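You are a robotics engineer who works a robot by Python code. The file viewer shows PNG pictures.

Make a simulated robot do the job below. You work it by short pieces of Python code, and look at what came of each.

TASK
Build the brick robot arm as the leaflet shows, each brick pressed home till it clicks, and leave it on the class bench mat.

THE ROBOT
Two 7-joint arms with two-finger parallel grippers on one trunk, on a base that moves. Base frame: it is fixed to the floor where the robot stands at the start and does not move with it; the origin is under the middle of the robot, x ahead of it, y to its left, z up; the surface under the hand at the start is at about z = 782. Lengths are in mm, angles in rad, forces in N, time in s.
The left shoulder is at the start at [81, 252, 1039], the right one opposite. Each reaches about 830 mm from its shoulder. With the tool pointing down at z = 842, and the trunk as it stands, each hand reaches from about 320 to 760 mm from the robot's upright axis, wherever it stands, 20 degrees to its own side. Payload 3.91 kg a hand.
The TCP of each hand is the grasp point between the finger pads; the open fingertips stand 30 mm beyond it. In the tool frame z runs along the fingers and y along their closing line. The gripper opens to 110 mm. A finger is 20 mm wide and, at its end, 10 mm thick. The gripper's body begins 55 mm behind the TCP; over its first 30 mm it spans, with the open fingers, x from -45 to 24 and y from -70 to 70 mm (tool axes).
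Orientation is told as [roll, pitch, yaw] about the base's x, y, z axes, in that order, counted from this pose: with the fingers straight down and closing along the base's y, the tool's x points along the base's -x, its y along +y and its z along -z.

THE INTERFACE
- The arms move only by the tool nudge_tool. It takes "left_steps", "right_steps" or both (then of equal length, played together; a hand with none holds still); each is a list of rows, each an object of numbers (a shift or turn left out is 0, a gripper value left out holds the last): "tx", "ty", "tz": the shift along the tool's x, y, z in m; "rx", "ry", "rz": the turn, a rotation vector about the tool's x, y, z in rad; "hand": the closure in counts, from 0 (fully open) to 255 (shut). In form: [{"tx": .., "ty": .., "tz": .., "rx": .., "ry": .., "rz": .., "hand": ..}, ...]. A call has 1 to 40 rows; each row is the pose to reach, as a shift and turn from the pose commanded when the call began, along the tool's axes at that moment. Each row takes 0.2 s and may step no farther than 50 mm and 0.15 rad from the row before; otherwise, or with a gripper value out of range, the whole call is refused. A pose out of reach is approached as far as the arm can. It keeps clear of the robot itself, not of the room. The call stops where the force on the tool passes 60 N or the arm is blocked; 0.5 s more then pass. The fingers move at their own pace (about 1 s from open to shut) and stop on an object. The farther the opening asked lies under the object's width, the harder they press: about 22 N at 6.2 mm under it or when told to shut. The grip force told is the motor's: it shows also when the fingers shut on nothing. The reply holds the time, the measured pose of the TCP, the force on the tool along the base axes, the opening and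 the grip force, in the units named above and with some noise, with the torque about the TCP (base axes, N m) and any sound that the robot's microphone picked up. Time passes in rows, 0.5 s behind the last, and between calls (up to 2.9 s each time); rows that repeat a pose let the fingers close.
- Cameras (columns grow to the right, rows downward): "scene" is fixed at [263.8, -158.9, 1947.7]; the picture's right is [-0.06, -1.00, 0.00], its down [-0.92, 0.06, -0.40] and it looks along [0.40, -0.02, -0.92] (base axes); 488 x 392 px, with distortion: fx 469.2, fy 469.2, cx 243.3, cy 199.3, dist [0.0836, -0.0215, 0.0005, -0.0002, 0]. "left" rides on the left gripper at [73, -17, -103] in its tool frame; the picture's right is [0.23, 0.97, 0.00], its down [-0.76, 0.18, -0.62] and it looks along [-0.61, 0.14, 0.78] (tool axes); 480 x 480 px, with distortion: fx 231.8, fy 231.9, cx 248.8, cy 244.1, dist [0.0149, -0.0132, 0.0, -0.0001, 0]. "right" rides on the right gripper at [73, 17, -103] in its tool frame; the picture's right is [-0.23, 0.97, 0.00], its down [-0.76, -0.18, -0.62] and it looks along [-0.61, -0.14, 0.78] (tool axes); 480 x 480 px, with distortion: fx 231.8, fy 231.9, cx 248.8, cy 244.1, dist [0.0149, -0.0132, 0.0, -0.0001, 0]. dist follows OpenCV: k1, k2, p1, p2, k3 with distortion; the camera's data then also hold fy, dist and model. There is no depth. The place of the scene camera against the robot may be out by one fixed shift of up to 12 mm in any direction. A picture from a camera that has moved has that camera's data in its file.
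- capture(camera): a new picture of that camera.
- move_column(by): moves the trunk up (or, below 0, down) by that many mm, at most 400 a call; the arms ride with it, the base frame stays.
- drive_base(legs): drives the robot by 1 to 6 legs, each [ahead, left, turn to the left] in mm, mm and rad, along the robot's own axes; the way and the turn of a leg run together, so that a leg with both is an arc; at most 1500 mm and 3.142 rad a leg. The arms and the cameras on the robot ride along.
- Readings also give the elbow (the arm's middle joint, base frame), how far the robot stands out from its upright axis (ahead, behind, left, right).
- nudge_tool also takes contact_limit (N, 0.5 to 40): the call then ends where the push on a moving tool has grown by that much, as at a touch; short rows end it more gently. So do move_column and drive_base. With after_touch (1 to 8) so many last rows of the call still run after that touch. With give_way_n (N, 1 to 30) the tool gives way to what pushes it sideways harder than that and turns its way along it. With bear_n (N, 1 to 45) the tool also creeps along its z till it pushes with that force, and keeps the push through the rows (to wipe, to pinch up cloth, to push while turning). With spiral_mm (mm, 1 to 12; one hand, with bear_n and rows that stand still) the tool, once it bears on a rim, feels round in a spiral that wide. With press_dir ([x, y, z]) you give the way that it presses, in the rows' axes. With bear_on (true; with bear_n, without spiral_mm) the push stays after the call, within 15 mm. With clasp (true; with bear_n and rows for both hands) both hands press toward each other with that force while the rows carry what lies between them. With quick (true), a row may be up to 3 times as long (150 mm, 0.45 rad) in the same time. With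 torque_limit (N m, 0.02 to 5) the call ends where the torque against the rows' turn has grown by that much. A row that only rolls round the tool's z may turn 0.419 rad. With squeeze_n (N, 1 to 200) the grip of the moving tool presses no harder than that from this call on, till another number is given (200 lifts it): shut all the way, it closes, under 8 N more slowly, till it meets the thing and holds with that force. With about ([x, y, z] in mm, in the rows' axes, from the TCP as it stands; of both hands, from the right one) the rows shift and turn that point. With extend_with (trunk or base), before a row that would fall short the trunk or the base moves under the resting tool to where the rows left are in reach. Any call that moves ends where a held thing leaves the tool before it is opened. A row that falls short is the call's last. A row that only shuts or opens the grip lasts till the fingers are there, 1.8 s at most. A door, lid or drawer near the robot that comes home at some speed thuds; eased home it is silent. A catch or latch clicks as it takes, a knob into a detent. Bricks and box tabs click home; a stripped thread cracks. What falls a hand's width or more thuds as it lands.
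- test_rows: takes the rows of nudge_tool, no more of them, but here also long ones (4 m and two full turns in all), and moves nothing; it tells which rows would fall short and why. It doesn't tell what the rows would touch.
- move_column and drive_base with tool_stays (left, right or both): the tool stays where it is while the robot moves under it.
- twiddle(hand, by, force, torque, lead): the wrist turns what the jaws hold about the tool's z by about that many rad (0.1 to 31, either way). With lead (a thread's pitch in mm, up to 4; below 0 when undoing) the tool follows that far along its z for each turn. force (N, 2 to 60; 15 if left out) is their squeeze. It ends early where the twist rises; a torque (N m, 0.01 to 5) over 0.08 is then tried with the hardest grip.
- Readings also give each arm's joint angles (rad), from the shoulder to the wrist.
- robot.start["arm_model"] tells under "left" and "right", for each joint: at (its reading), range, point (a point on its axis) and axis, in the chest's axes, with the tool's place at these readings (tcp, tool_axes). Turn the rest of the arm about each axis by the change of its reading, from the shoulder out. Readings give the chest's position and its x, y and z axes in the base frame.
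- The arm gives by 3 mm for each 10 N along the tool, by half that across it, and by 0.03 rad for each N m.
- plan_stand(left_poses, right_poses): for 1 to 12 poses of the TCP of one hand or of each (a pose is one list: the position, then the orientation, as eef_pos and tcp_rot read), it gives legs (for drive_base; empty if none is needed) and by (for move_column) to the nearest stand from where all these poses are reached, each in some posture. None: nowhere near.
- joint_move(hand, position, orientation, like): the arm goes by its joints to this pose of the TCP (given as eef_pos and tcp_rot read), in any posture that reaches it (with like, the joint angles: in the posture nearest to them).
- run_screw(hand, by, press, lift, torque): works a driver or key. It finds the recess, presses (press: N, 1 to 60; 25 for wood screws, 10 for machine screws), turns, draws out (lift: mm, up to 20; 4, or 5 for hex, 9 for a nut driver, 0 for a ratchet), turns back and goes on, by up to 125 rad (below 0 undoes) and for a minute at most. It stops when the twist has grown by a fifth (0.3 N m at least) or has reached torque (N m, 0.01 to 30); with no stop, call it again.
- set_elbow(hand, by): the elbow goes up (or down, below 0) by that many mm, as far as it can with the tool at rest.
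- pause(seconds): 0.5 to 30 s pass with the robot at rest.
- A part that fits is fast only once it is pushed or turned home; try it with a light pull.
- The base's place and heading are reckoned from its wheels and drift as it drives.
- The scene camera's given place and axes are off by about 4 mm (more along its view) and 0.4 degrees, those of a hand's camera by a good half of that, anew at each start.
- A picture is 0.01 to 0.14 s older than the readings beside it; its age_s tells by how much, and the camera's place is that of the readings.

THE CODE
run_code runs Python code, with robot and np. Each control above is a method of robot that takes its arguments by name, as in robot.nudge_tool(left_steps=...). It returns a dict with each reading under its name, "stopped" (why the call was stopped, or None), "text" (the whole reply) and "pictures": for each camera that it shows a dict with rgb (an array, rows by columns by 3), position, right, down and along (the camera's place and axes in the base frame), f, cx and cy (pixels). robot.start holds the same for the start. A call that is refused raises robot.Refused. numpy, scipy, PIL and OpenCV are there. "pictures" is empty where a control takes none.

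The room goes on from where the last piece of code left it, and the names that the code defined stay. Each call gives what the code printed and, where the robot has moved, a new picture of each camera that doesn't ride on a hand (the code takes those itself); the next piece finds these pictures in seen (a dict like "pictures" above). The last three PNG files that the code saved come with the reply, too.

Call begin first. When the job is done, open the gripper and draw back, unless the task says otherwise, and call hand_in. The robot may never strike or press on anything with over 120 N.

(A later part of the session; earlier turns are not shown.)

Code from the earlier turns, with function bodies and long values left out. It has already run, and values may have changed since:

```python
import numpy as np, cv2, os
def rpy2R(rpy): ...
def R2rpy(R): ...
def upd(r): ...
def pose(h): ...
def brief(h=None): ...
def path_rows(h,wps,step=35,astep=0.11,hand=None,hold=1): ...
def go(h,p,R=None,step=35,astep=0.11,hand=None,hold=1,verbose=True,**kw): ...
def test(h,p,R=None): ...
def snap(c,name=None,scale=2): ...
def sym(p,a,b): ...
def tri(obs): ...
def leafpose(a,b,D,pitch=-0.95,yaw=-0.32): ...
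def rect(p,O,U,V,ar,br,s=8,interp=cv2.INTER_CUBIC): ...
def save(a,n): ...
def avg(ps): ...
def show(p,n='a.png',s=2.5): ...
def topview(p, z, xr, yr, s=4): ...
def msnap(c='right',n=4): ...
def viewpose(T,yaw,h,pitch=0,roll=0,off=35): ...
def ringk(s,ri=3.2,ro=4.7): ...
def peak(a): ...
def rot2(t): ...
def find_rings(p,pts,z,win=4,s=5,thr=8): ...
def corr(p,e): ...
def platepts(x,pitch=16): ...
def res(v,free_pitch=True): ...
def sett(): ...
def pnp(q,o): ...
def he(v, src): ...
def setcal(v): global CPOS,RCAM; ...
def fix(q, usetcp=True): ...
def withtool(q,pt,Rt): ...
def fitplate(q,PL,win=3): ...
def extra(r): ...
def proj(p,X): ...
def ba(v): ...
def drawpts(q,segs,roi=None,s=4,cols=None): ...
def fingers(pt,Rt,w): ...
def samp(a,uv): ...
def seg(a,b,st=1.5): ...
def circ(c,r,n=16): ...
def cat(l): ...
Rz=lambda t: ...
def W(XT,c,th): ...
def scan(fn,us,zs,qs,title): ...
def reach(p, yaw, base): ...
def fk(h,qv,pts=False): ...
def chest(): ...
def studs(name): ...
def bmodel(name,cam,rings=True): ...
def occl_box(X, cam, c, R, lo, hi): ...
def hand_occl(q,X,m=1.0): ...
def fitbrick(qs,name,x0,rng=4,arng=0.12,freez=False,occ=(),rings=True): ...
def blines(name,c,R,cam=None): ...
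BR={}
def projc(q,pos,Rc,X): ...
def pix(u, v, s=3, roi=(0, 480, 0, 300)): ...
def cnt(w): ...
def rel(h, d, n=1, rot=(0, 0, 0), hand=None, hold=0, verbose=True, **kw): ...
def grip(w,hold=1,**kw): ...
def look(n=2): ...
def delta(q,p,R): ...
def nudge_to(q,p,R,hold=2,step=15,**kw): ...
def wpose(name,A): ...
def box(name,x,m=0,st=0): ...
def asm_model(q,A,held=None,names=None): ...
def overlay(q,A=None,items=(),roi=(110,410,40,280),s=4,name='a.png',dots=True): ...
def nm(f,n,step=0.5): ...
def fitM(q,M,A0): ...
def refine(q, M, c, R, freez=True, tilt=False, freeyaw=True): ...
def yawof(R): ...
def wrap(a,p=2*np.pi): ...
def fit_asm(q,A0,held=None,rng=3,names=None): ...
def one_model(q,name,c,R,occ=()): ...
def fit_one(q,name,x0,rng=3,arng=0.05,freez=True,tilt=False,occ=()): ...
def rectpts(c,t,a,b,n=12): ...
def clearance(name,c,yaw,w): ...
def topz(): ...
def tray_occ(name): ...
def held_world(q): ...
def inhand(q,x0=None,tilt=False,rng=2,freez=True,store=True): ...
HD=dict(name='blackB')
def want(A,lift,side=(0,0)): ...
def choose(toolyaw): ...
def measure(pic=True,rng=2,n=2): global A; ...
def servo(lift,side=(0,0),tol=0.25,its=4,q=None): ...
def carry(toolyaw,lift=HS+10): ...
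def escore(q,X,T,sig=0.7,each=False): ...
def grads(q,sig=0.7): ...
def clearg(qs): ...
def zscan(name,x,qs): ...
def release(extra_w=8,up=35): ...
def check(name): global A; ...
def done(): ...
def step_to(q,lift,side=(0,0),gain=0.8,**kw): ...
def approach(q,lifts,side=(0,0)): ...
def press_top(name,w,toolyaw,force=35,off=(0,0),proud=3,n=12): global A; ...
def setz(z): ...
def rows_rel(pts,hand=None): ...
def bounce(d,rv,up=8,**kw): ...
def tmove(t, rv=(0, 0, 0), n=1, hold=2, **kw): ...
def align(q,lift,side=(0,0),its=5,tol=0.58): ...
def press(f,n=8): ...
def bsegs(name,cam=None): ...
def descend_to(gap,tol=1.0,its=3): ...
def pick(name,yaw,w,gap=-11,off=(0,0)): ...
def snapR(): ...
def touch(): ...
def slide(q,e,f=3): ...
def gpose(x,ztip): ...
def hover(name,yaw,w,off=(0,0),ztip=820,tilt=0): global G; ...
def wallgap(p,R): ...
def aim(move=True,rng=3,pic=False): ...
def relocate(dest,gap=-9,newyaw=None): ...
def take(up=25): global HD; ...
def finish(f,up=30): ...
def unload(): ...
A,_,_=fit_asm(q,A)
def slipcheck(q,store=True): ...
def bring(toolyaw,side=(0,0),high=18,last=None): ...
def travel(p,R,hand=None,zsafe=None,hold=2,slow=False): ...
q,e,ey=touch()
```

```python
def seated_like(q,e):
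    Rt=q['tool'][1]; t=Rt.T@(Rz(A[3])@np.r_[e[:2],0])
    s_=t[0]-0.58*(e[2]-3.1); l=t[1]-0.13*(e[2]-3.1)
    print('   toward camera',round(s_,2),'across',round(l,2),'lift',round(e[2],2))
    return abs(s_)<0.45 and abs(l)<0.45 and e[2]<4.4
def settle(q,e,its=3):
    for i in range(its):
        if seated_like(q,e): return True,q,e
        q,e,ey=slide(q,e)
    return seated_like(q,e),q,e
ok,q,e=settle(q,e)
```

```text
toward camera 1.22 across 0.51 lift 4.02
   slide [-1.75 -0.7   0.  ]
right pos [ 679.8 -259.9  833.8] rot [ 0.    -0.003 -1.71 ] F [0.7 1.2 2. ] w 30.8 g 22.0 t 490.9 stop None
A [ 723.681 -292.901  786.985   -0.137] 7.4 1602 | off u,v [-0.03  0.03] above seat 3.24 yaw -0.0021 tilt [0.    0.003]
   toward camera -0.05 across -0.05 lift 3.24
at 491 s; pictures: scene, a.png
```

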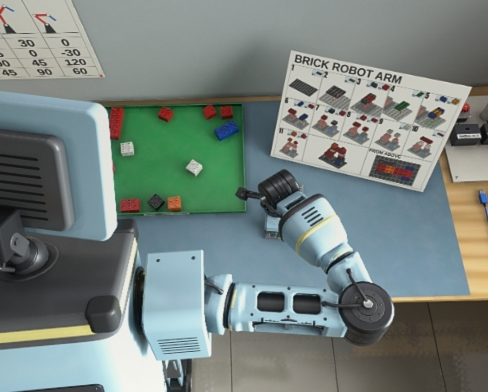

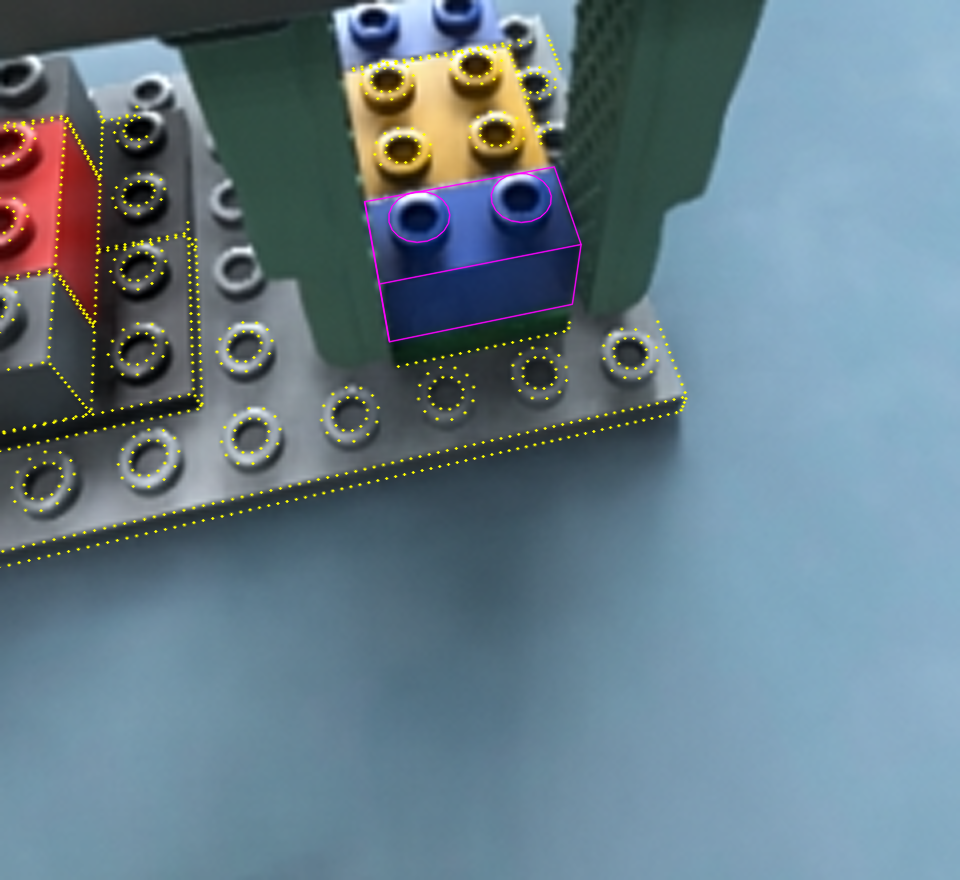

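```python
h,q,e=finish(18)
import shutil; shutil.copy('a.png','c.png')
if h: q=pick('blue24',-1.1,41,gap=-12)
```

```text
>> heard: click
right pos [ 680.1 -258.1  831.2] rot [ 0.004 -0.005 -1.71 ] F [-1.9 -1.2 18.8] w 30.8 g 21.6 t 492.7 stop None
A [ 723.382 -292.955  787.691   -0.136] 7.2 1510 | off u,v [-0.08  0.13] above seat -0.08 yaw -0.0026 tilt [-0.003  0.006]
right pos [ 680.1 -258.3  831.2] rot [ 0.002 -0.004 -1.709] F [-0.4  0.4  2.2] w 30.8 g 22.2 t 494.1 stop None
right pos [ 679.8 -260.8  859.7] rot [ 0.002 -0.004 -1.711] F [-0.1  0.2  0.3] w 36.7 g 0.0 t 496.4 stop None
A [ 723.208 -294.524  787.482   -0.136] | blueA off [-0.1   0.08 -0.09] yaw -0.006 tilt [0.003 0.005] 6.6 174
wall gap 33.1
right pos [ 975.8 -147.1  849.8] rot [ 0.     0.002 -1.104] F [-0.7 -0.2  0.2] w 40.5 g 0.0 t 500.5 stop None
blue24 [ 976.84 -150.41  803.2     2.04] 6.5 414 delta [ 1.  -3.1] [-0.002 -0.002  0.003] gap 17.0 [(11.3, 'redC'), (24.3, 'wall')]
blue24 [ 976.9  -150.63  803.2     2.04] 6.1 414 delta [ 0.1 -0.4] [-0.002 -0.002  0.003] gap 6.3 [(10.6, 'redC'), (21.5, 'wall')]
blue24 [ 976.09 -150.75  803.2     2.04] 5.8 414 delta [-0.6 -0.5] [-0.002 -0.002  0.002] gap -9.8 [(10.8, 'redC'), (21.5, 'wall')]
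blue24 [ 976.81 -150.88  803.2     2.04] 6.0 360 delta [0.5 0.5] [-0.002 -0.002  0.001] gap -11.8 [(11.3, 'redC'), (20.3, 'wall')]
right pos [ 976.3 -151.5  820.3] rot [ 0.     0.002 -1.104] F [0.8 0.4 0.2] w 30.9 g 22.3 t 505.5 stop None
in hand [ 0.16 -0.   18.21] yaw 3.1401 score 5.94 333 
in hand [ 0.49  0.12 17.63] yaw 3.1414 score 5.97 333 
right pos [ 976.4 -150.8  845.3] rot [ 0.     0.002 -1.104] F [0.1 0.  0.3] w 30.9 g 22.0 t 506.8 stop None
in hand [ 0.47  0.05 17.75] yaw 3.1383 score 6.29 333 ('tilt', array([ 0.004,  0.001, -1.   ]))
in hand [ 0.46  0.05 17.74] yaw 3.1385 score 6.28 333 
in hand [ 0.34  0.02 18.  ] yaw 3.1383 score 6.28 333
at 507 s; pictures: scene, c.png, a.png
```

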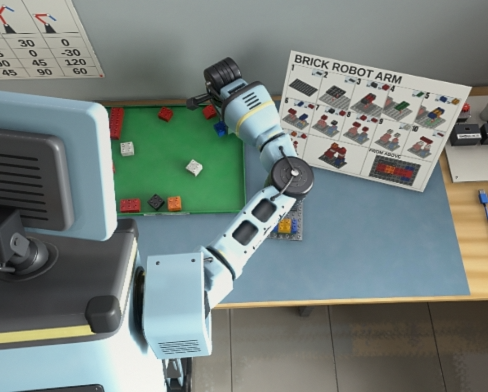

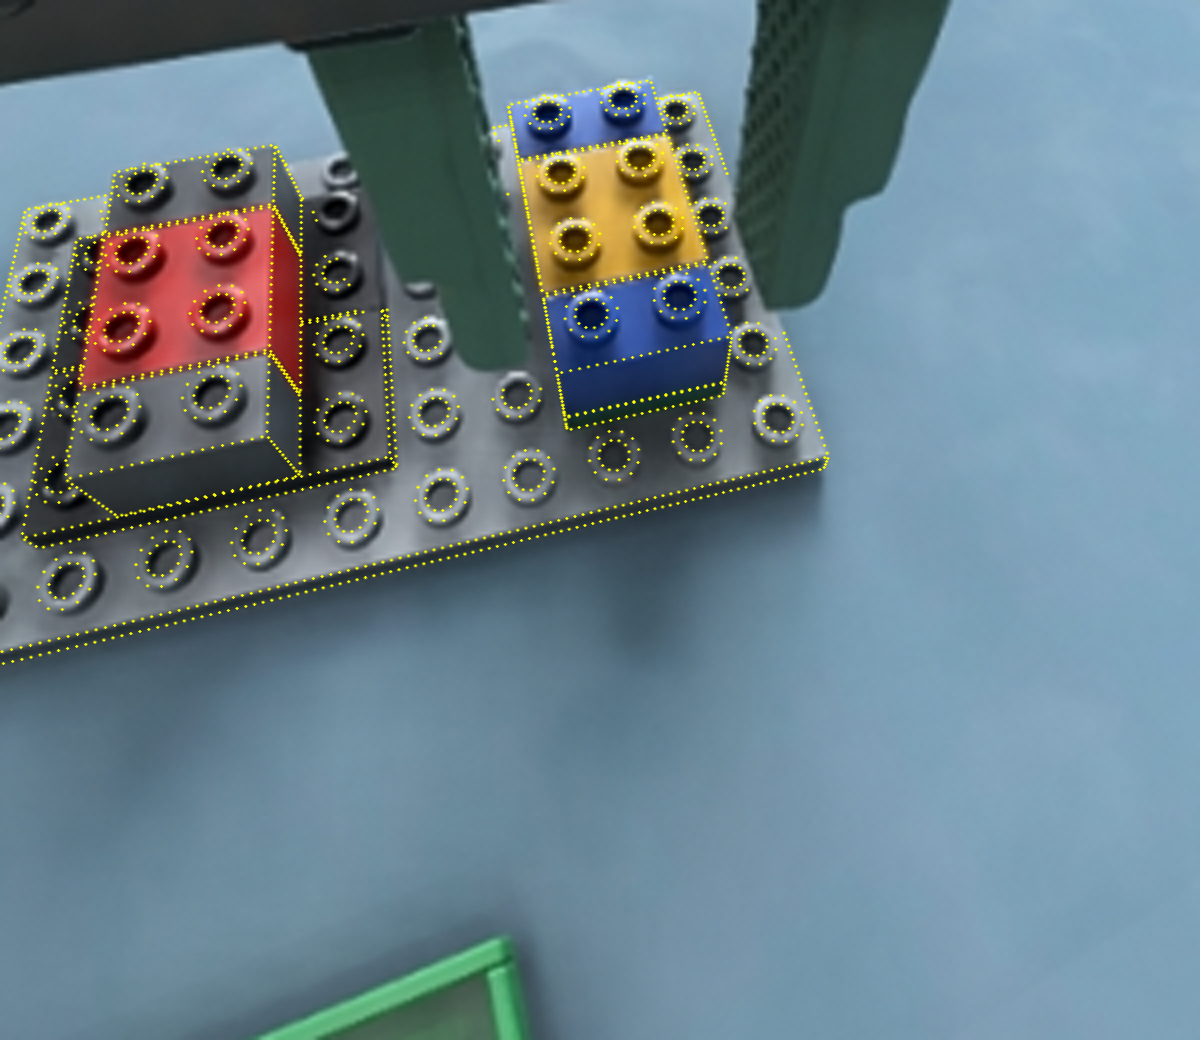

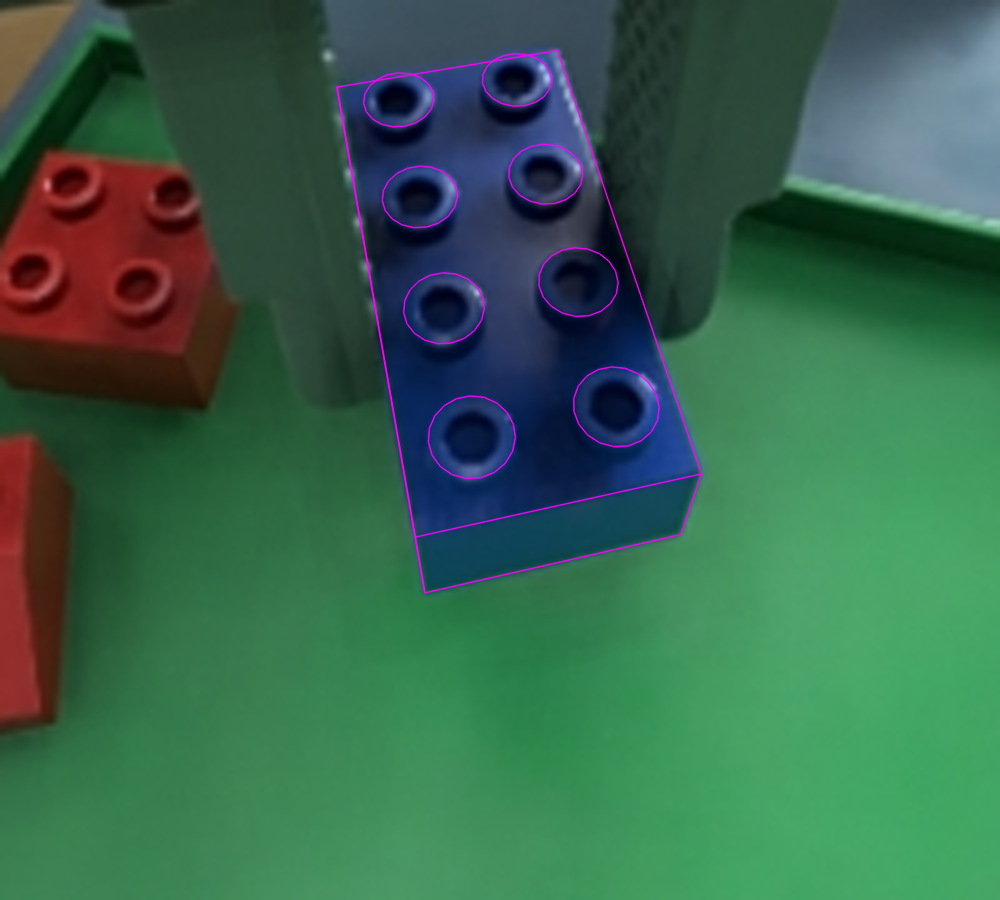

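```python
q=bring(-1.72)
q,e,ey=touch()
ok,q,e=settle(q,e)
if ok: h,q,e=finish(32)
```

```text
right pos [ 675.  -290.   868.7] rot [ 0.     0.003 -1.705] F [-0.4 -0.2  0.4] w 30.9 g 21.5 t 512.7 stop None
slip along the fingers -0.2 score 7.73
A [ 723.704 -293.906  786.903   -0.137] 7.4 1977 | off u,v [-0.56 -1.29] above seat 19.57 yaw 0.0025 tilt [ 0.001 -0.003]
in hand [ 0.67  0.33 17.14] yaw -3.1387 score 7.74 347 
   move [1. 0. 9.] [0. 0. 0.]
A [ 722.483 -293.618  787.429   -0.136] 7.3 1939 | off u,v [ 0.61 -0.57] above seat 8.95 yaw 0.0031 tilt [ 0.001 -0.003]
   move [ 1. -1.  2.] [0. 0. 0.]
A [ 723.402 -292.905  786.886   -0.137] 7.1 1919 | off u,v [-1.58 -0.93] above seat 6.96 yaw 0.0029 tilt [ 0.001 -0.003]
   move [1. 2. 0.] [0. 0. 0.]
A [ 723.637 -293.107  787.142   -0.137] 7.3 1886 | off u,v [0.95 1.13] above seat 6.93 yaw 0.0028 tilt [ 0.002 -0.003]
   move [-1. -1.  0.] [0. 0. 0.]
A [ 723.96  -293.48   788.03    -0.137] 7.2 1885 | off u,v [-0.15  0.99] above seat 7.98 yaw 0.0021 tilt [ 0.002 -0.003]
   move [-1.  0.  0.] [0. 0. 0.]
A [ 723.298 -293.335  787.614   -0.138] 7.2 1947 | off u,v [-0.02 -1.04] above seat 7.87 yaw 0.0031 tilt [ 0.001 -0.003]
   move [1. 0. 0.] [0. 0. 0.]
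A [ 723.652 -293.19   787.389   -0.137] 7.3 1933 | off u,v [-0.19 -0.06] above seat 8.79 yaw 0.0025 tilt [ 0.001 -0.003]
slip along the fingers -0.2 score 7.75
   >> stopped in row 5 (right hand): the force on the tool changed by as much as was asked; the commanded pose now lies on the row's line, as far along as the tool got
right pos [ 675.9 -288.6  853.9] rot [ 0.001  0.003 -1.703] F [0.2 0.8 3. ] w 30.9 g 21.9 t 519.8 stop None
A [ 723.38  -294.094  787.779   -0.129] 7.3 1875 | off u,v [-0.13 -0.  ] above seat 3.26 yaw -0.0036 tilt [-0.001 -0.004]
   toward camera -0.1 across -0.15 lift 3.26
   >> heard: click
right pos [ 675.7 -287.9  848.2] rot [ 0.005  0.    -1.704] F [-3.8 -2.1 31.7] w 30.9 g 21.6 t 521.6 stop None
A [ 724.177 -293.59   786.989   -0.129] 7.0 1872 | off u,v [-0.15  0.2 ] above seat -1.13 yaw -0.0049 tilt [-0.005  0.001]
right pos [ 676.8 -287.9  849.4] rot [ 0.002  0.001 -1.705] F [-1.9  0.8  1.8] w 30.9 g 22.0 t 523.7 stop None
right pos [ 676.3 -288.7  879.2] rot [-0.007  0.    -1.705] F [-0.7 -0.4  0.2] w 36.5 g 0.1 t 526.0 stop None
A [ 724.776 -294.203  787.609   -0.13 ] | blue24 off [0.05 0.45 0.85] yaw 0.0005 tilt [0.002 0.006] 7.8 414
at 526 s; pictures: scene, a.png
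```

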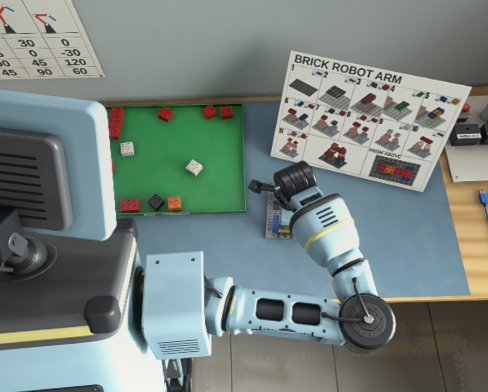

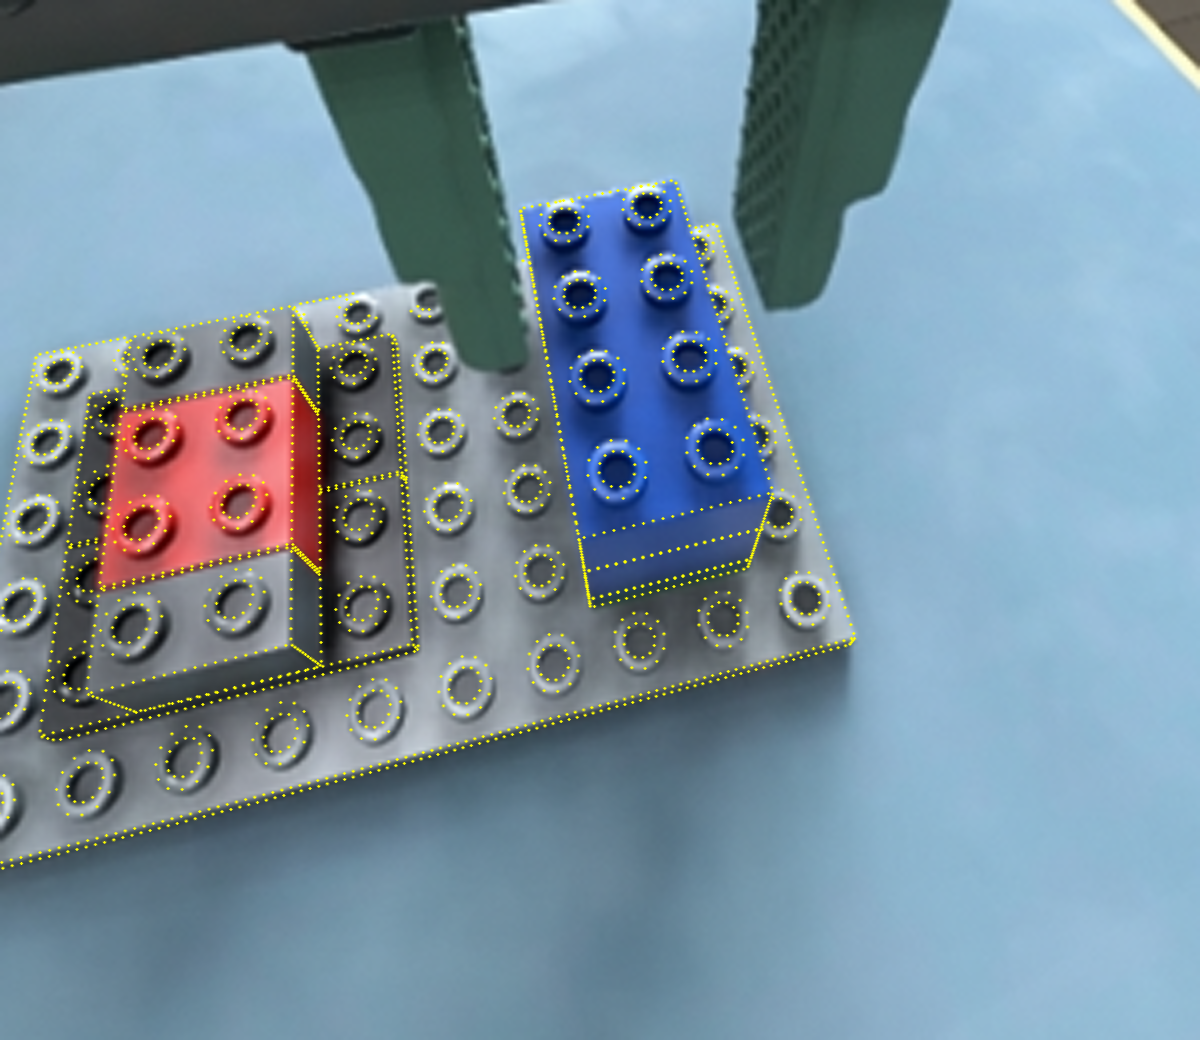

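```python
q=pick('red23A',0.26,40,off=(-7,0),gap=-11)
shutil.copy('a.png','c.png')
q=bring(-0.13)
q,e,ey=touch()
ok,q,e=settle(q,e)
```

```text
wall gap 158.6
right pos [879.6 178.8 852.7] rot [-0.006  0.     0.262] F [-0.1 -0.1  0.2] w 39.9 g 0.1 t 531.7 stop None
red23A [885.65 183.11 803.2    0.25] 6.9 290 delta [0.3 2.1] [ 0.005  0.003 -0.008] gap 18.7 [(12.9, 'wall'), (22.6, 'whiteA')]
red23A [885.57 183.46 803.2    0.26] 6.7 333 delta [-0.4 -0.9] [0.004 0.004 0.01 ] gap 7.4 [(9.5, 'wall'), (23.7, 'whiteA')]
red23A [887.1  183.02 803.2    0.26] 6.4 333 delta [ 0.5 -0.5] [-0.001  0.006  0.001] gap -11.2 [(10.2, 'wall'), (22.7, 'whiteA')]
right pos [879.6 181.1 821.7] rot [-0.001 -0.006  0.26 ] F [-0.3 -0.1 -0.1] w 30.3 g 21.7 t 536.1 stop None
in hand [-6.3   0.11 18.65] yaw 0.0067 score 6.55 253 
in hand [-6.16  0.14 18.39] yaw 0.0069 score 6.55 253 
right pos [881.5 181.8 846.7] rot [-0.001 -0.006  0.26 ] F [ 1.   0.9 -0.6] w 30.3 g 21.6 t 537.4 stop None
in hand [-6.19  0.13 18.48] yaw 0.009 score 6.56 254 ('tilt', array([ 0.003, -0.004, -1.   ]))
in hand [-6.08  0.15 18.36] yaw 0.0073 score 6.55 254 
in hand [-6.18  0.12 18.54] yaw 0.0072 score 6.56 253 
right pos [ 754.2 -300.8  868.3] rot [-0.003 -0.004 -0.126] F [-0.8  0.9 -0.1] w 30.3 g 22.4 t 544.7 stop None
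slip along the fingers -0.1 score 7.24
A [ 723.529 -293.813  786.751   -0.131] 7.2 1466 | off u,v [-2.36 -2.27] above seat 18.07 yaw 0.0053 tilt [-0.003  0.004]
in hand [-6.18 -0.03 18.47] yaw -0.0003 score 7.19 252 
   move [-2.  2.  7.] [0. 0. 0.]
A [ 723.961 -293.742  787.183   -0.13 ] 7.2 1403 | off u,v [0.18 0.14] above seat 11.06 yaw 0.0059 tilt [-0.003  0.004]
   move [0. 0. 4.] [0. 0. 0.]
A [ 723.788 -293.923  787.431   -0.131] 7.0 1343 | off u,v [0.02 0.64] above seat 7.28 yaw 0.0066 tilt [-0.003  0.005]
   move [ 0. -1.  0.] [0. 0. 1.]
A [ 723.874 -294.376  787.182   -0.131] 7.2 1345 | off u,v [1.09 0.49] above seat 7.15 yaw -0.0026 tilt [-0.002  0.005]
   move [ 1. -1.  0.] [0. 0. 0.]
A [ 723.986 -294.299  787.863   -0.13 ] 7.0 1352 | off u,v [ 0.05 -0.71] above seat 7.05 yaw -0.0034 tilt [-0.002  0.005]
   move [0. 1. 0.] [0. 0. 0.]
A [ 723.922 -293.23   787.377   -0.129] 7.0 1343 | off u,v [-0.04  0.28] above seat 7.21 yaw -0.0036 tilt [-0.003  0.004]
slip along the fingers -0.1 score 6.93
   >> stopped in row 7 (right hand): the force on the tool changed by as much as was asked; the commanded pose now lies on the row's line, as far along as the tool got
right pos [ 758.3 -298.9  852.5] rot [-0.004 -0.004 -0.133] F [-1.2 -0.4  2.6] w 30.3 g 22.1 t 551.2 stop None
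A [ 724.02  -294.893  786.578   -0.132] 7.2 1286 | off u,v [0.26 0.14] above seat 2.87 yaw -0.0004 tilt [-0.004  0.005]
   toward camera -0.12 across 0.17 lift 2.87
at 551 s; pictures: scene, c.png, a.png
```

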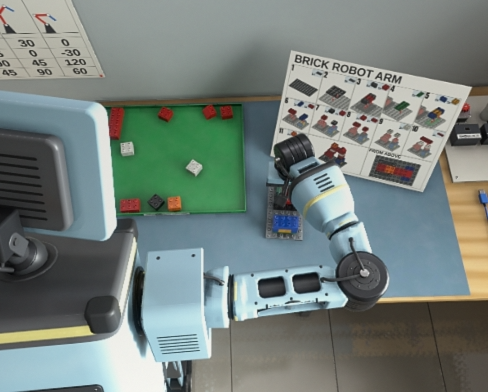

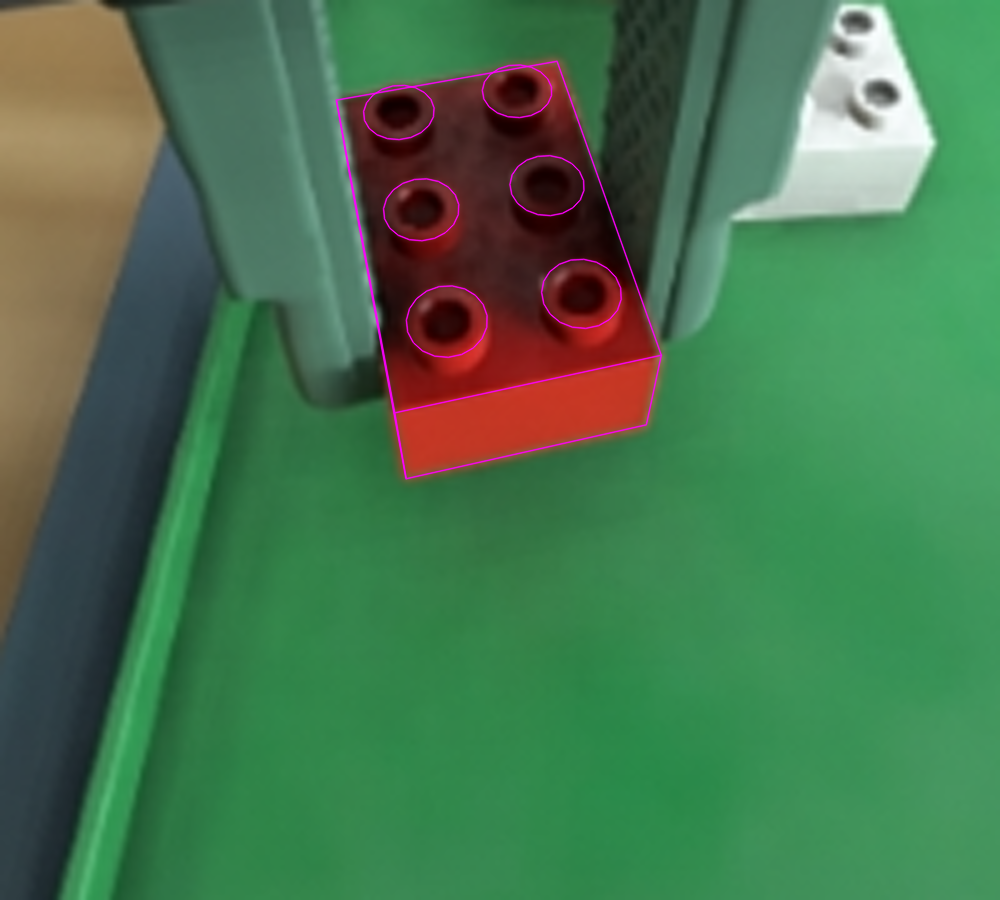

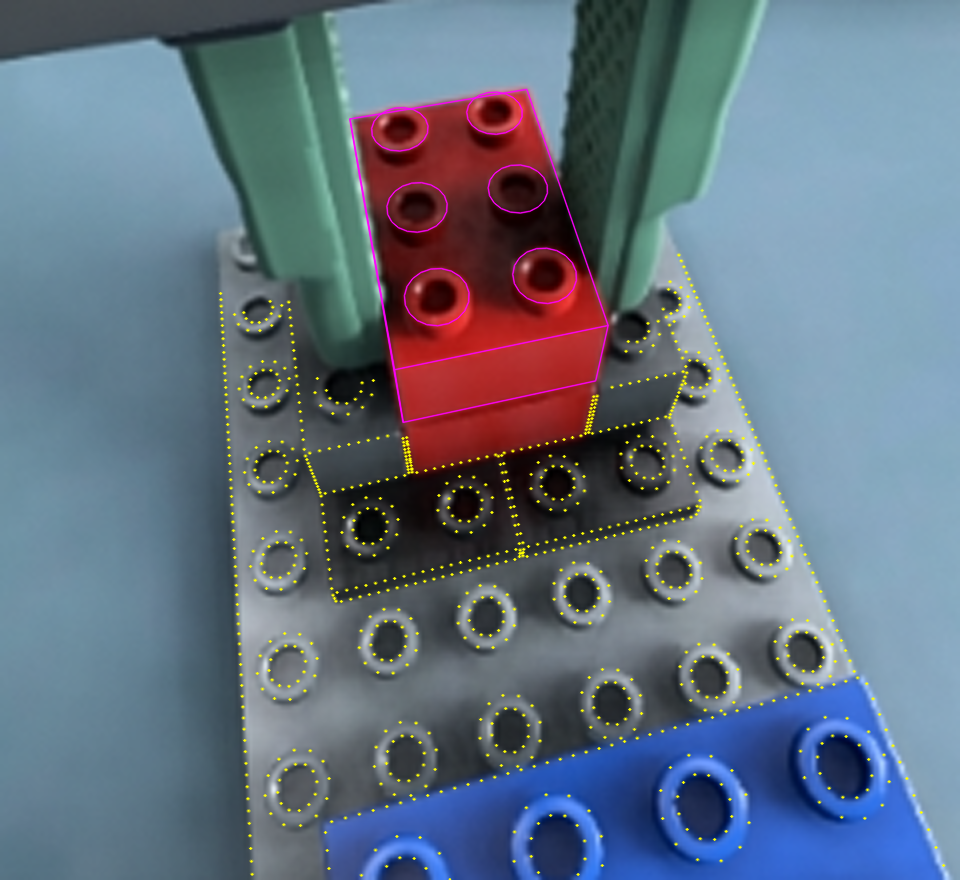

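```python
h,q,e=finish(24)
shutil.copy('a.png','c.png')
if h: q=pick('black22',-0.756,38,gap=-11)
```

```text
>> heard: click
right pos [ 757.1 -299.2  850.2] rot [-0.004 -0.01  -0.135] F [ 0.2 -1.8 23.9] w 30.3 g 22.1 t 553.0 stop None
A [ 724.197 -294.635  787.014   -0.133] 6.9 1267 | off u,v [0.23 0.11] above seat -0.47 yaw -0.0015 tilt [-0.011  0.005]
right pos [ 757.2 -299.3  850.3] rot [-0.003 -0.007 -0.135] F [0.8 0.5 2.5] w 30.3 g 22.3 t 555.1 stop None
right pos [ 757.6 -298.4  880.9] rot [-0.004  0.001 -0.132] F [ 0.7 -0.7  0.2] w 36.7 g 0.1 t 557.6 stop None
A [ 723.575 -293.904  787.848   -0.131] | red23A off [-0.93  0.08  1.68] yaw 0.0008 tilt [-0.    -0.006] 7.3 333
wall gap 250.8
right pos [768.2  47.2 850.3] rot [ 0.005  0.002 -0.762] F [-0.1 -0.2 -0.8] w 37.4 g 0.0 t 562.1 stop None
black22 [767.93  47.18 803.2    0.8 ] 4.1 220 delta [-0.2 -0.3] [-0.005  0.002 -0.005] gap 17.4 [(4.1, 'wall'), (4.6, 'orange')]
black22 [767.44  46.88 803.2    0.81] 3.8 252 delta [-1.4 -0.1] [-0.006  0.001 -0.   ] gap 8.4 [(4.1, 'orange'), (4.7, 'wall')]
black22 [768.91  47.   803.2    0.8 ] 3.8 220 delta [-0.1 -0. ] [-0.006  0.002 -0.006] gap 7.5 [(4.2, 'orange'), (5.0, 'wall')]
black22 [767.86  47.59 803.2    0.79] 3.6 220 delta [0.6 0.7] [-0.006  0.001 -0.018] gap -11.4 [(3.2, 'wall'), (4.1, 'orange')]
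right pos [767.1  47.2 822.3] rot [ 0.005  0.003 -0.762] F [ 0.2 -0.2  0.6] w 30.5 g 21.9 t 567.1 stop None
in hand [ 0.08  0.51 18.72] yaw 1.5788 score 2.97 202 
in hand [ 0.59  0.28 17.81] yaw 1.5595 score 3.13 202 
right pos [766.3  46.5 846.4] rot [ 0.005  0.003 -0.762] F [ 0.  -0.3 -0.5] w 30.5 g 21.8 t 568.4 stop None
in hand [ 0.45  0.23 18.05] yaw 1.572 score 4.3 188 ('tilt', array([ 0.008, -0.008, -1.   ]))
in hand [ 0.23  0.14 18.39] yaw 1.5643 score 4.3 188 
in hand [ 0.19  0.13 18.47] yaw 1.5642 score 4.32 188
at 568 s; pictures: scene, c.png, a.png
```

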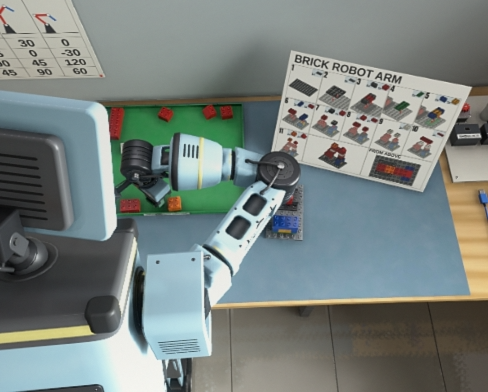

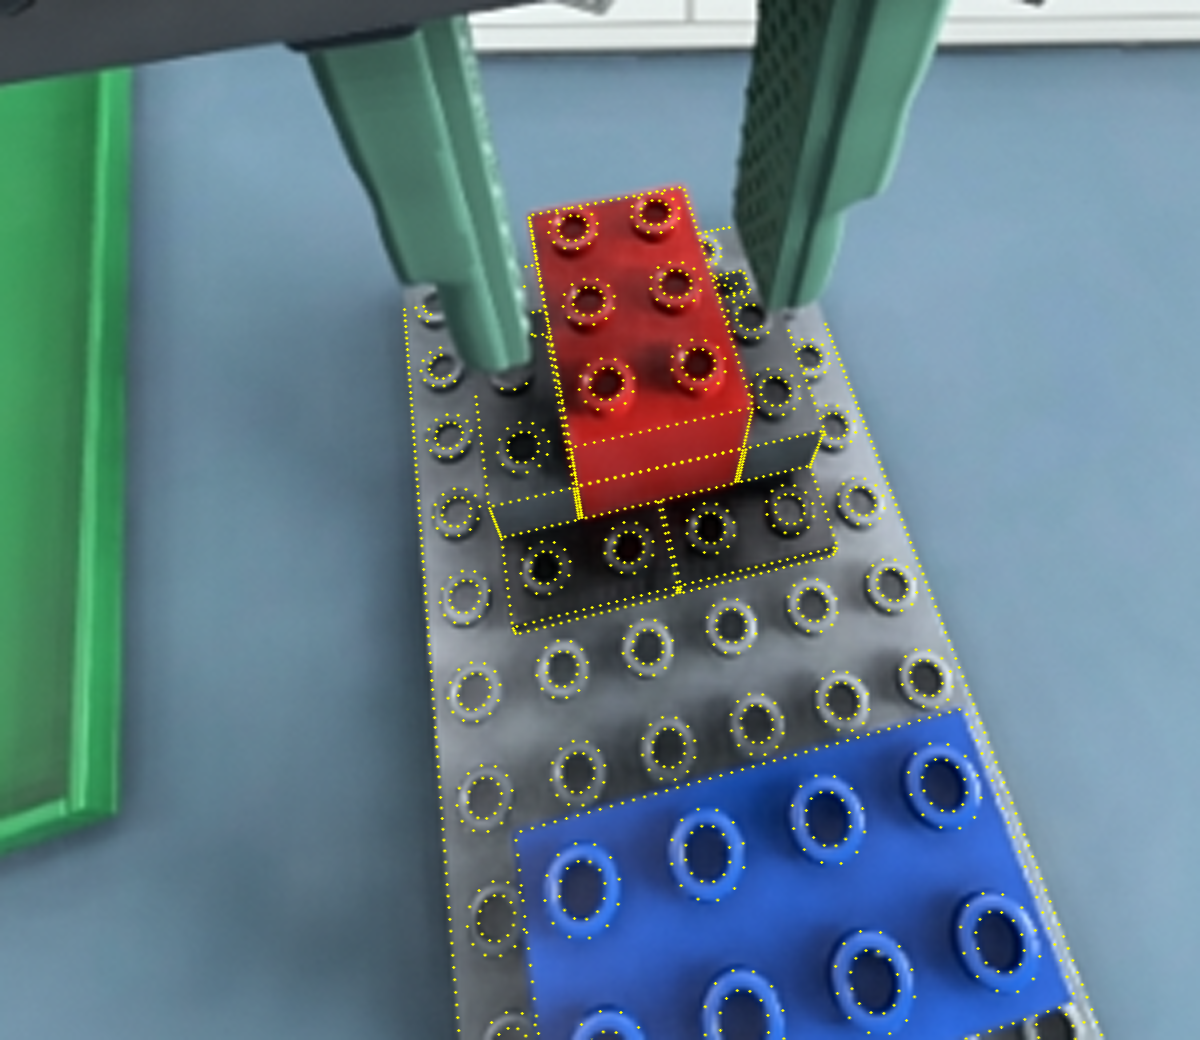

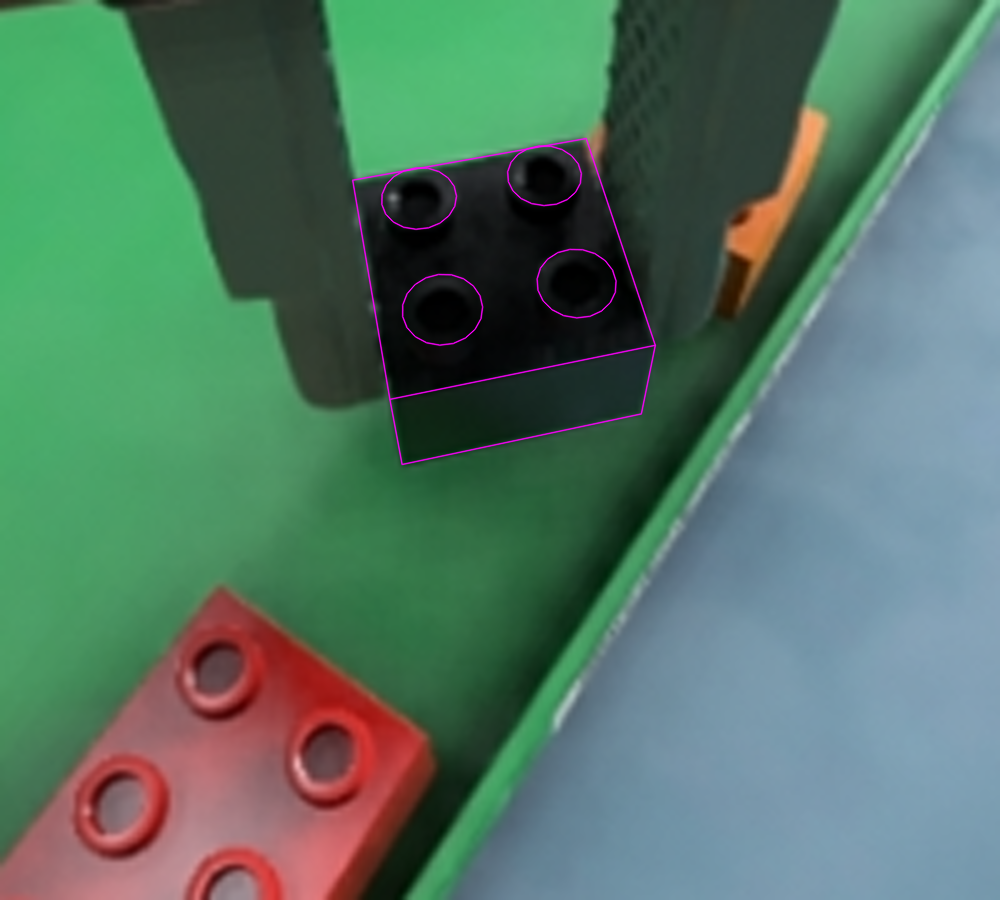

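```python
q=bring(-1.70)
q,e,ey=touch()
ok,q,e=settle(q,e)
shutil.copy('a.png','c.png')
if ok: h,q,e=finish(24)
```

```text
right pos [ 678.4 -287.   890.2] rot [-0.004 -0.002 -1.698] F [1.3 0.1 0.5] w 30.5 g 21.9 t 574.7 stop None
slip along the fingers 0.0 score 6.78
A [ 723.643 -294.55   787.784   -0.129] 6.8 2180 | off u,v [1.52 1.91] above seat 19.78 yaw 0.0015 tilt [0.004 0.002]
in hand [ 0.35  0.25 18.11] yaw 1.5784 score 6.59 193 
   move [-2. -2.  9.] [0. 0. 0.]
A [ 724.563 -295.212  786.701   -0.128] 7.0 2098 | off u,v [-1.05  0.  ] above seat 10.08 yaw 0.001 tilt [0.004 0.002]
   move [0. 1. 3.] [0. 0. 0.]
A [ 723.848 -294.427  787.059   -0.129] 6.8 2113 | off u,v [0.11 0.08] above seat 7.08 yaw 0.0019 tilt [0.004 0.001]
slip along the fingers 0.0 score 6.47
   >> stopped in row 5 (right hand): the force on the tool changed by as much as was asked; the commanded pose now lies on the row's line, as far along as the tool got
right pos [ 678.4 -288.7  874.8] rot [-0.004 -0.002 -1.698] F [0.6 0.7 2.9] w 30.5 g 22.0 t 579.0 stop None
A [ 724.955 -294.634  787.323   -0.128] 6.7 2112 | off u,v [ 1.04 -0.01] above seat 4.57 yaw 0.0006 tilt [0.004 0.   ]
   toward camera -0.86 across 0.85 lift 4.57
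   slide [ 0.   -1.04  0.  ]
right pos [ 676.1 -289.   873. ] rot [-0.002  0.    -1.698] F [0.7 1.3 2. ] w 30.5 g 21.8 t 580.2 stop None
A [ 724.146 -295.118  787.263   -0.123] 6.8 2094 | off u,v [-0.03  0.52] above seat 3.85 yaw -0.0034 tilt [ 0.002 -0.   ]
   toward camera 0.09 across -0.13 lift 3.85
   >> heard: click
right pos [ 676.8 -288.4  870.2] rot [ 0.001 -0.001 -1.701] F [-0.8 -2.4 23.6] w 30.5 g 22.4 t 582.0 stop None
A [ 723.939 -294.649  787.378   -0.124] 6.7 2085 | off u,v [-0.01  0.5 ] above seat 0.35 yaw -0.006 tilt [-0.001  0.001]
right pos [ 677.  -288.6  870.3] rot [-0.003  0.002 -1.701] F [-1.   2.   3.6] w 30.5 g 21.9 t 583.4 stop None
right pos [ 676.6 -289.1  897.7] rot [-0.004  0.    -1.697] F [ 0.4  0.2 -0.1] w 36.8 g 0.0 t 586.3 stop None
A [ 724.218 -295.211  786.414   -0.125] | black22 off [0.22 0.68 1.25] yaw 0.0062 tilt [ 0.002 -0.013] 7.0 220
at 586 s; pictures: scene, c.png, a.png
```

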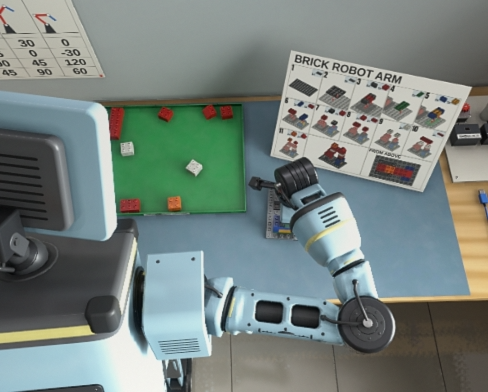

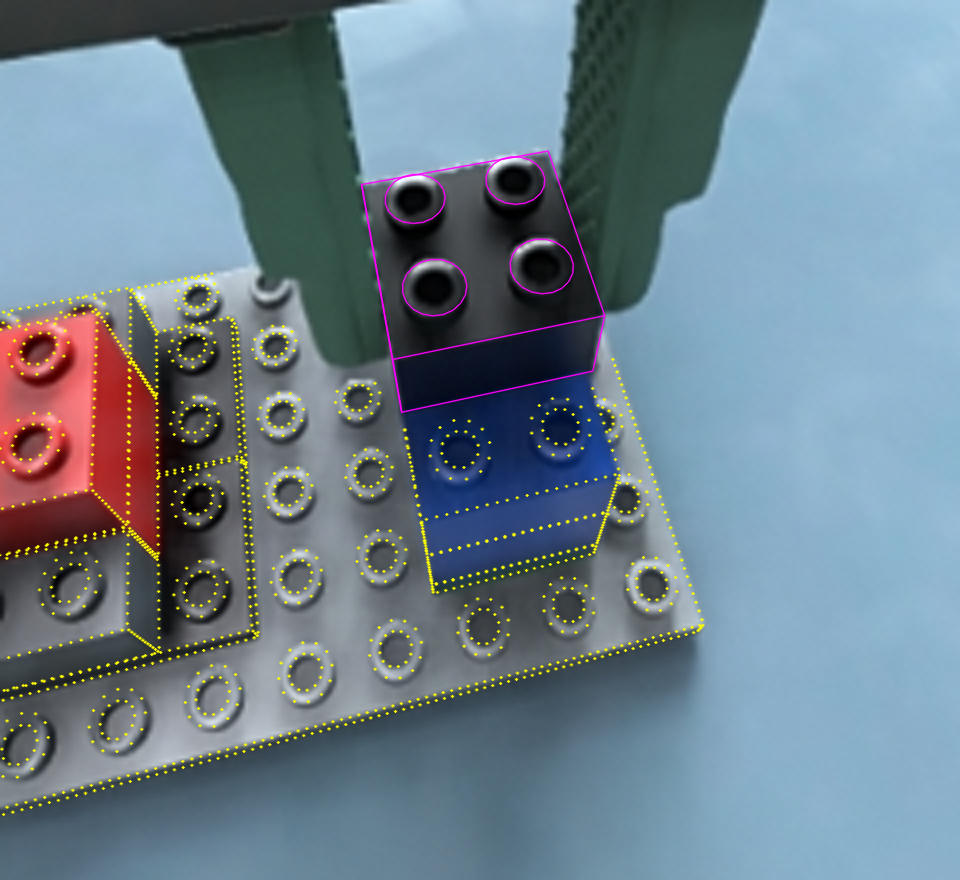

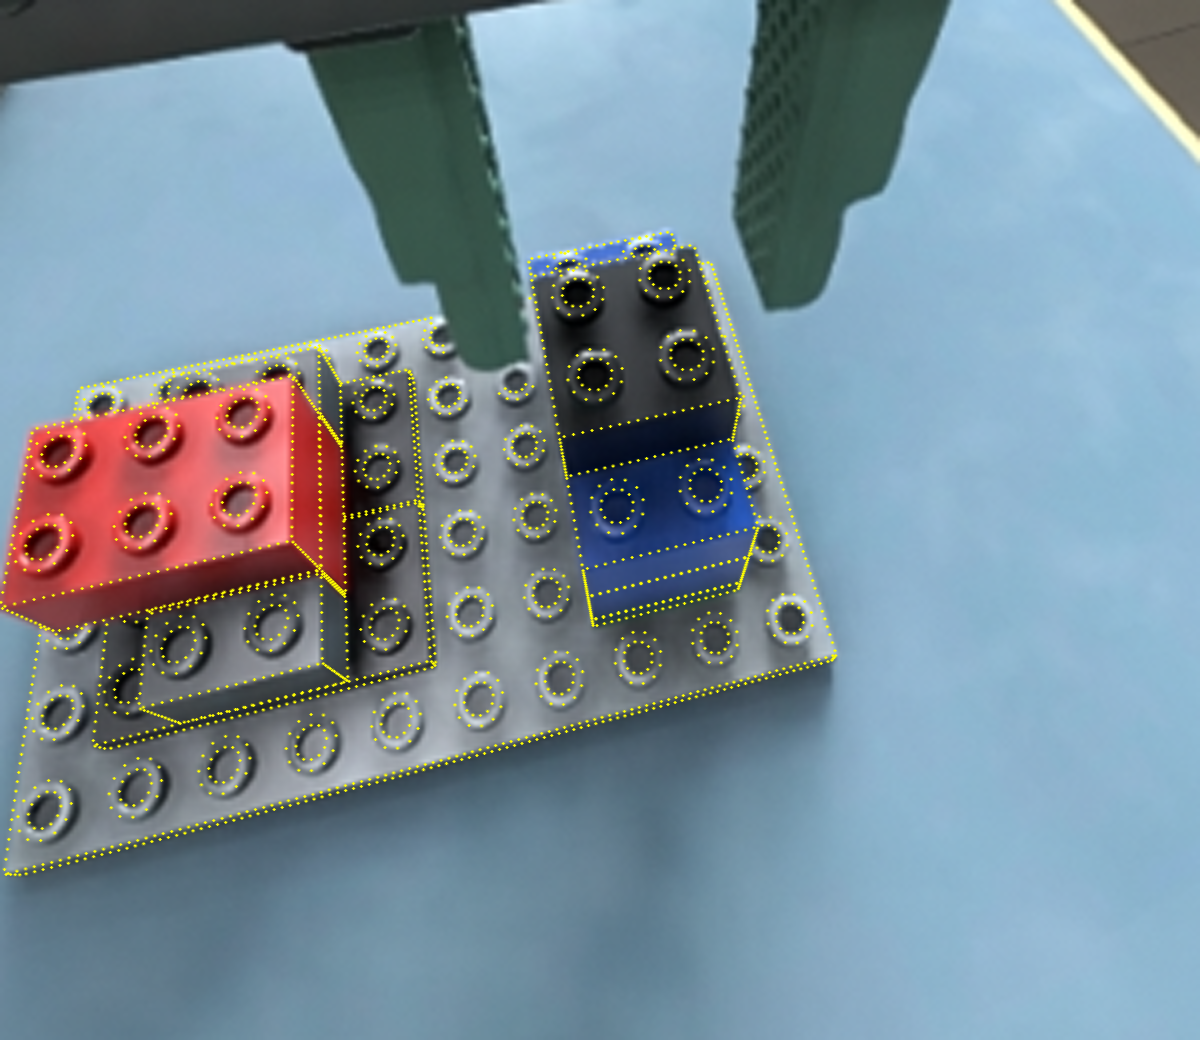

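```python
G=dict(name='redB',k=0,off=np.zeros(2),w=40,tilt=0.45)
print(wallgap(*gpose(BR['redB'],795)))
assert wallgap(*gpose(BR['redB'],795))>15
q=hover('redB',-0.53,40,tilt=0.45)
q=relocate((940,10))
q=pick('redB',-0.53,41,gap=-12)
```

```text
19.9
wall gap 19.9
right pos [961.8  29.1 872.3] rot [-0.001 -0.452 -0.533] F [ 0.9  0.1 -0.6] w 39.7 g 0.1 t 590.8 stop None
right pos [1029.6   30.3  845.8] rot [-0.002 -0.452 -0.524] F [ 0.4 -0.4  1. ] w 39.7 g 0.0 t 592.8 stop None
redB [1041.52   21.69  803.2    -0.52] 6.4 252 delta [ 1.3 -1.7] [0.001 0.    0.006] gap 15.5 [(6.9, 'wall'), (77.1, 'slope')]
redB [1042.02   22.06  803.2    -0.51] 6.0 252 delta [ 0.3 -0. ] [ 0.002 -0.002  0.011] gap 9.4 [(5.5, 'wall'), (75.5, 'slope')]
redB [1041.4    22.72  803.2    -0.53] 5.8 220 delta [-0.7  0.6] [-0.002  0.007 -0.011] gap -10.0 [(4.8, 'wall'), (75.7, 'slope')]
right pos [1030.4   28.4  820.7] rot [ 0.006 -0.456 -0.522] F [-0.2  0.2  0.4] w 30.9 g 22.0 t 596.8 stop None
right pos [929.4  15.2 821.3] rot [ 0.008 -0.455 -0.522] F [-0.2  0.2  0.6] w 31.0 g 21.8 t 603.0 stop stopped in row 11 (right hand): the force on the tool changed by as much as was asked; the commanded pose now lies on the row's line, as far along as the tool got
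   >> stopped in row 11 (right hand): the force on the tool changed by as much as was asked; the commanded pose now lies on the row's line, as far along as the tool got
redB [939.88   9.59 803.2   -0.52] 7.4 220 delta [-0.   0.8] [-0.003  0.008 -0.006] gap 22.5 [(51.0, 'whiteB'), (74.3, 'whiteA')]
wall gap 84.7
right pos [939.    9.9 849.1] rot [-0.003  0.003 -0.52 ] F [ 0.1 -1.  -0.3] w 40.9 g 0.0 t 607.7 stop None
redB [939.85   9.06 803.2   -0.52] 6.7 252 delta [ 0.6 -0.1] [ 0.    -0.003  0.001] gap 16.8 [(50.0, 'whiteB'), (73.5, 'whiteA')]
redB [940.82   8.18 803.2   -0.52] 6.0 252 delta [-1.  -0.2] [ 0.    -0.004  0.003] gap 9.0 [(51.0, 'whiteB'), (74.5, 'whiteA')]
redB [940.04   8.58 803.2   -0.52] 5.6 220 delta [0.  0.8] [ 0.001 -0.004  0.   ] gap -12.7 [(49.4, 'whiteB'), (75.0, 'whiteA')]
right pos [940.5   8.3 820.8] rot [-0.003  0.003 -0.52 ] F [-0.8 -0.1  0.2] w 30.6 g 22.6 t 612.1 stop None
in hand [ 0.36  0.08 17.27] yaw -0.0004 score 5.56 193 
in hand [ 0.56  0.13 16.9 ] yaw -0.0007 score 5.57 193 
right pos [940.5   9.5 845.3] rot [-0.003  0.003 -0.52 ] F [-0.1 -0.2 -0.1] w 30.6 g 22.2 t 613.5 stop None
in hand [ 0.74  0.13 16.61] yaw 0.0053 score 5.78 195 ('tilt', array([ 0.013, -0.011, -1.   ]))
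in hand [ 0.68  0.12 16.7 ] yaw -0.0005 score 5.76 195 
in hand [ 0.45  0.06 17.08] yaw -0.0014 score 5.76 193
at 614 s; pictures: scene, b.png, a.png
```

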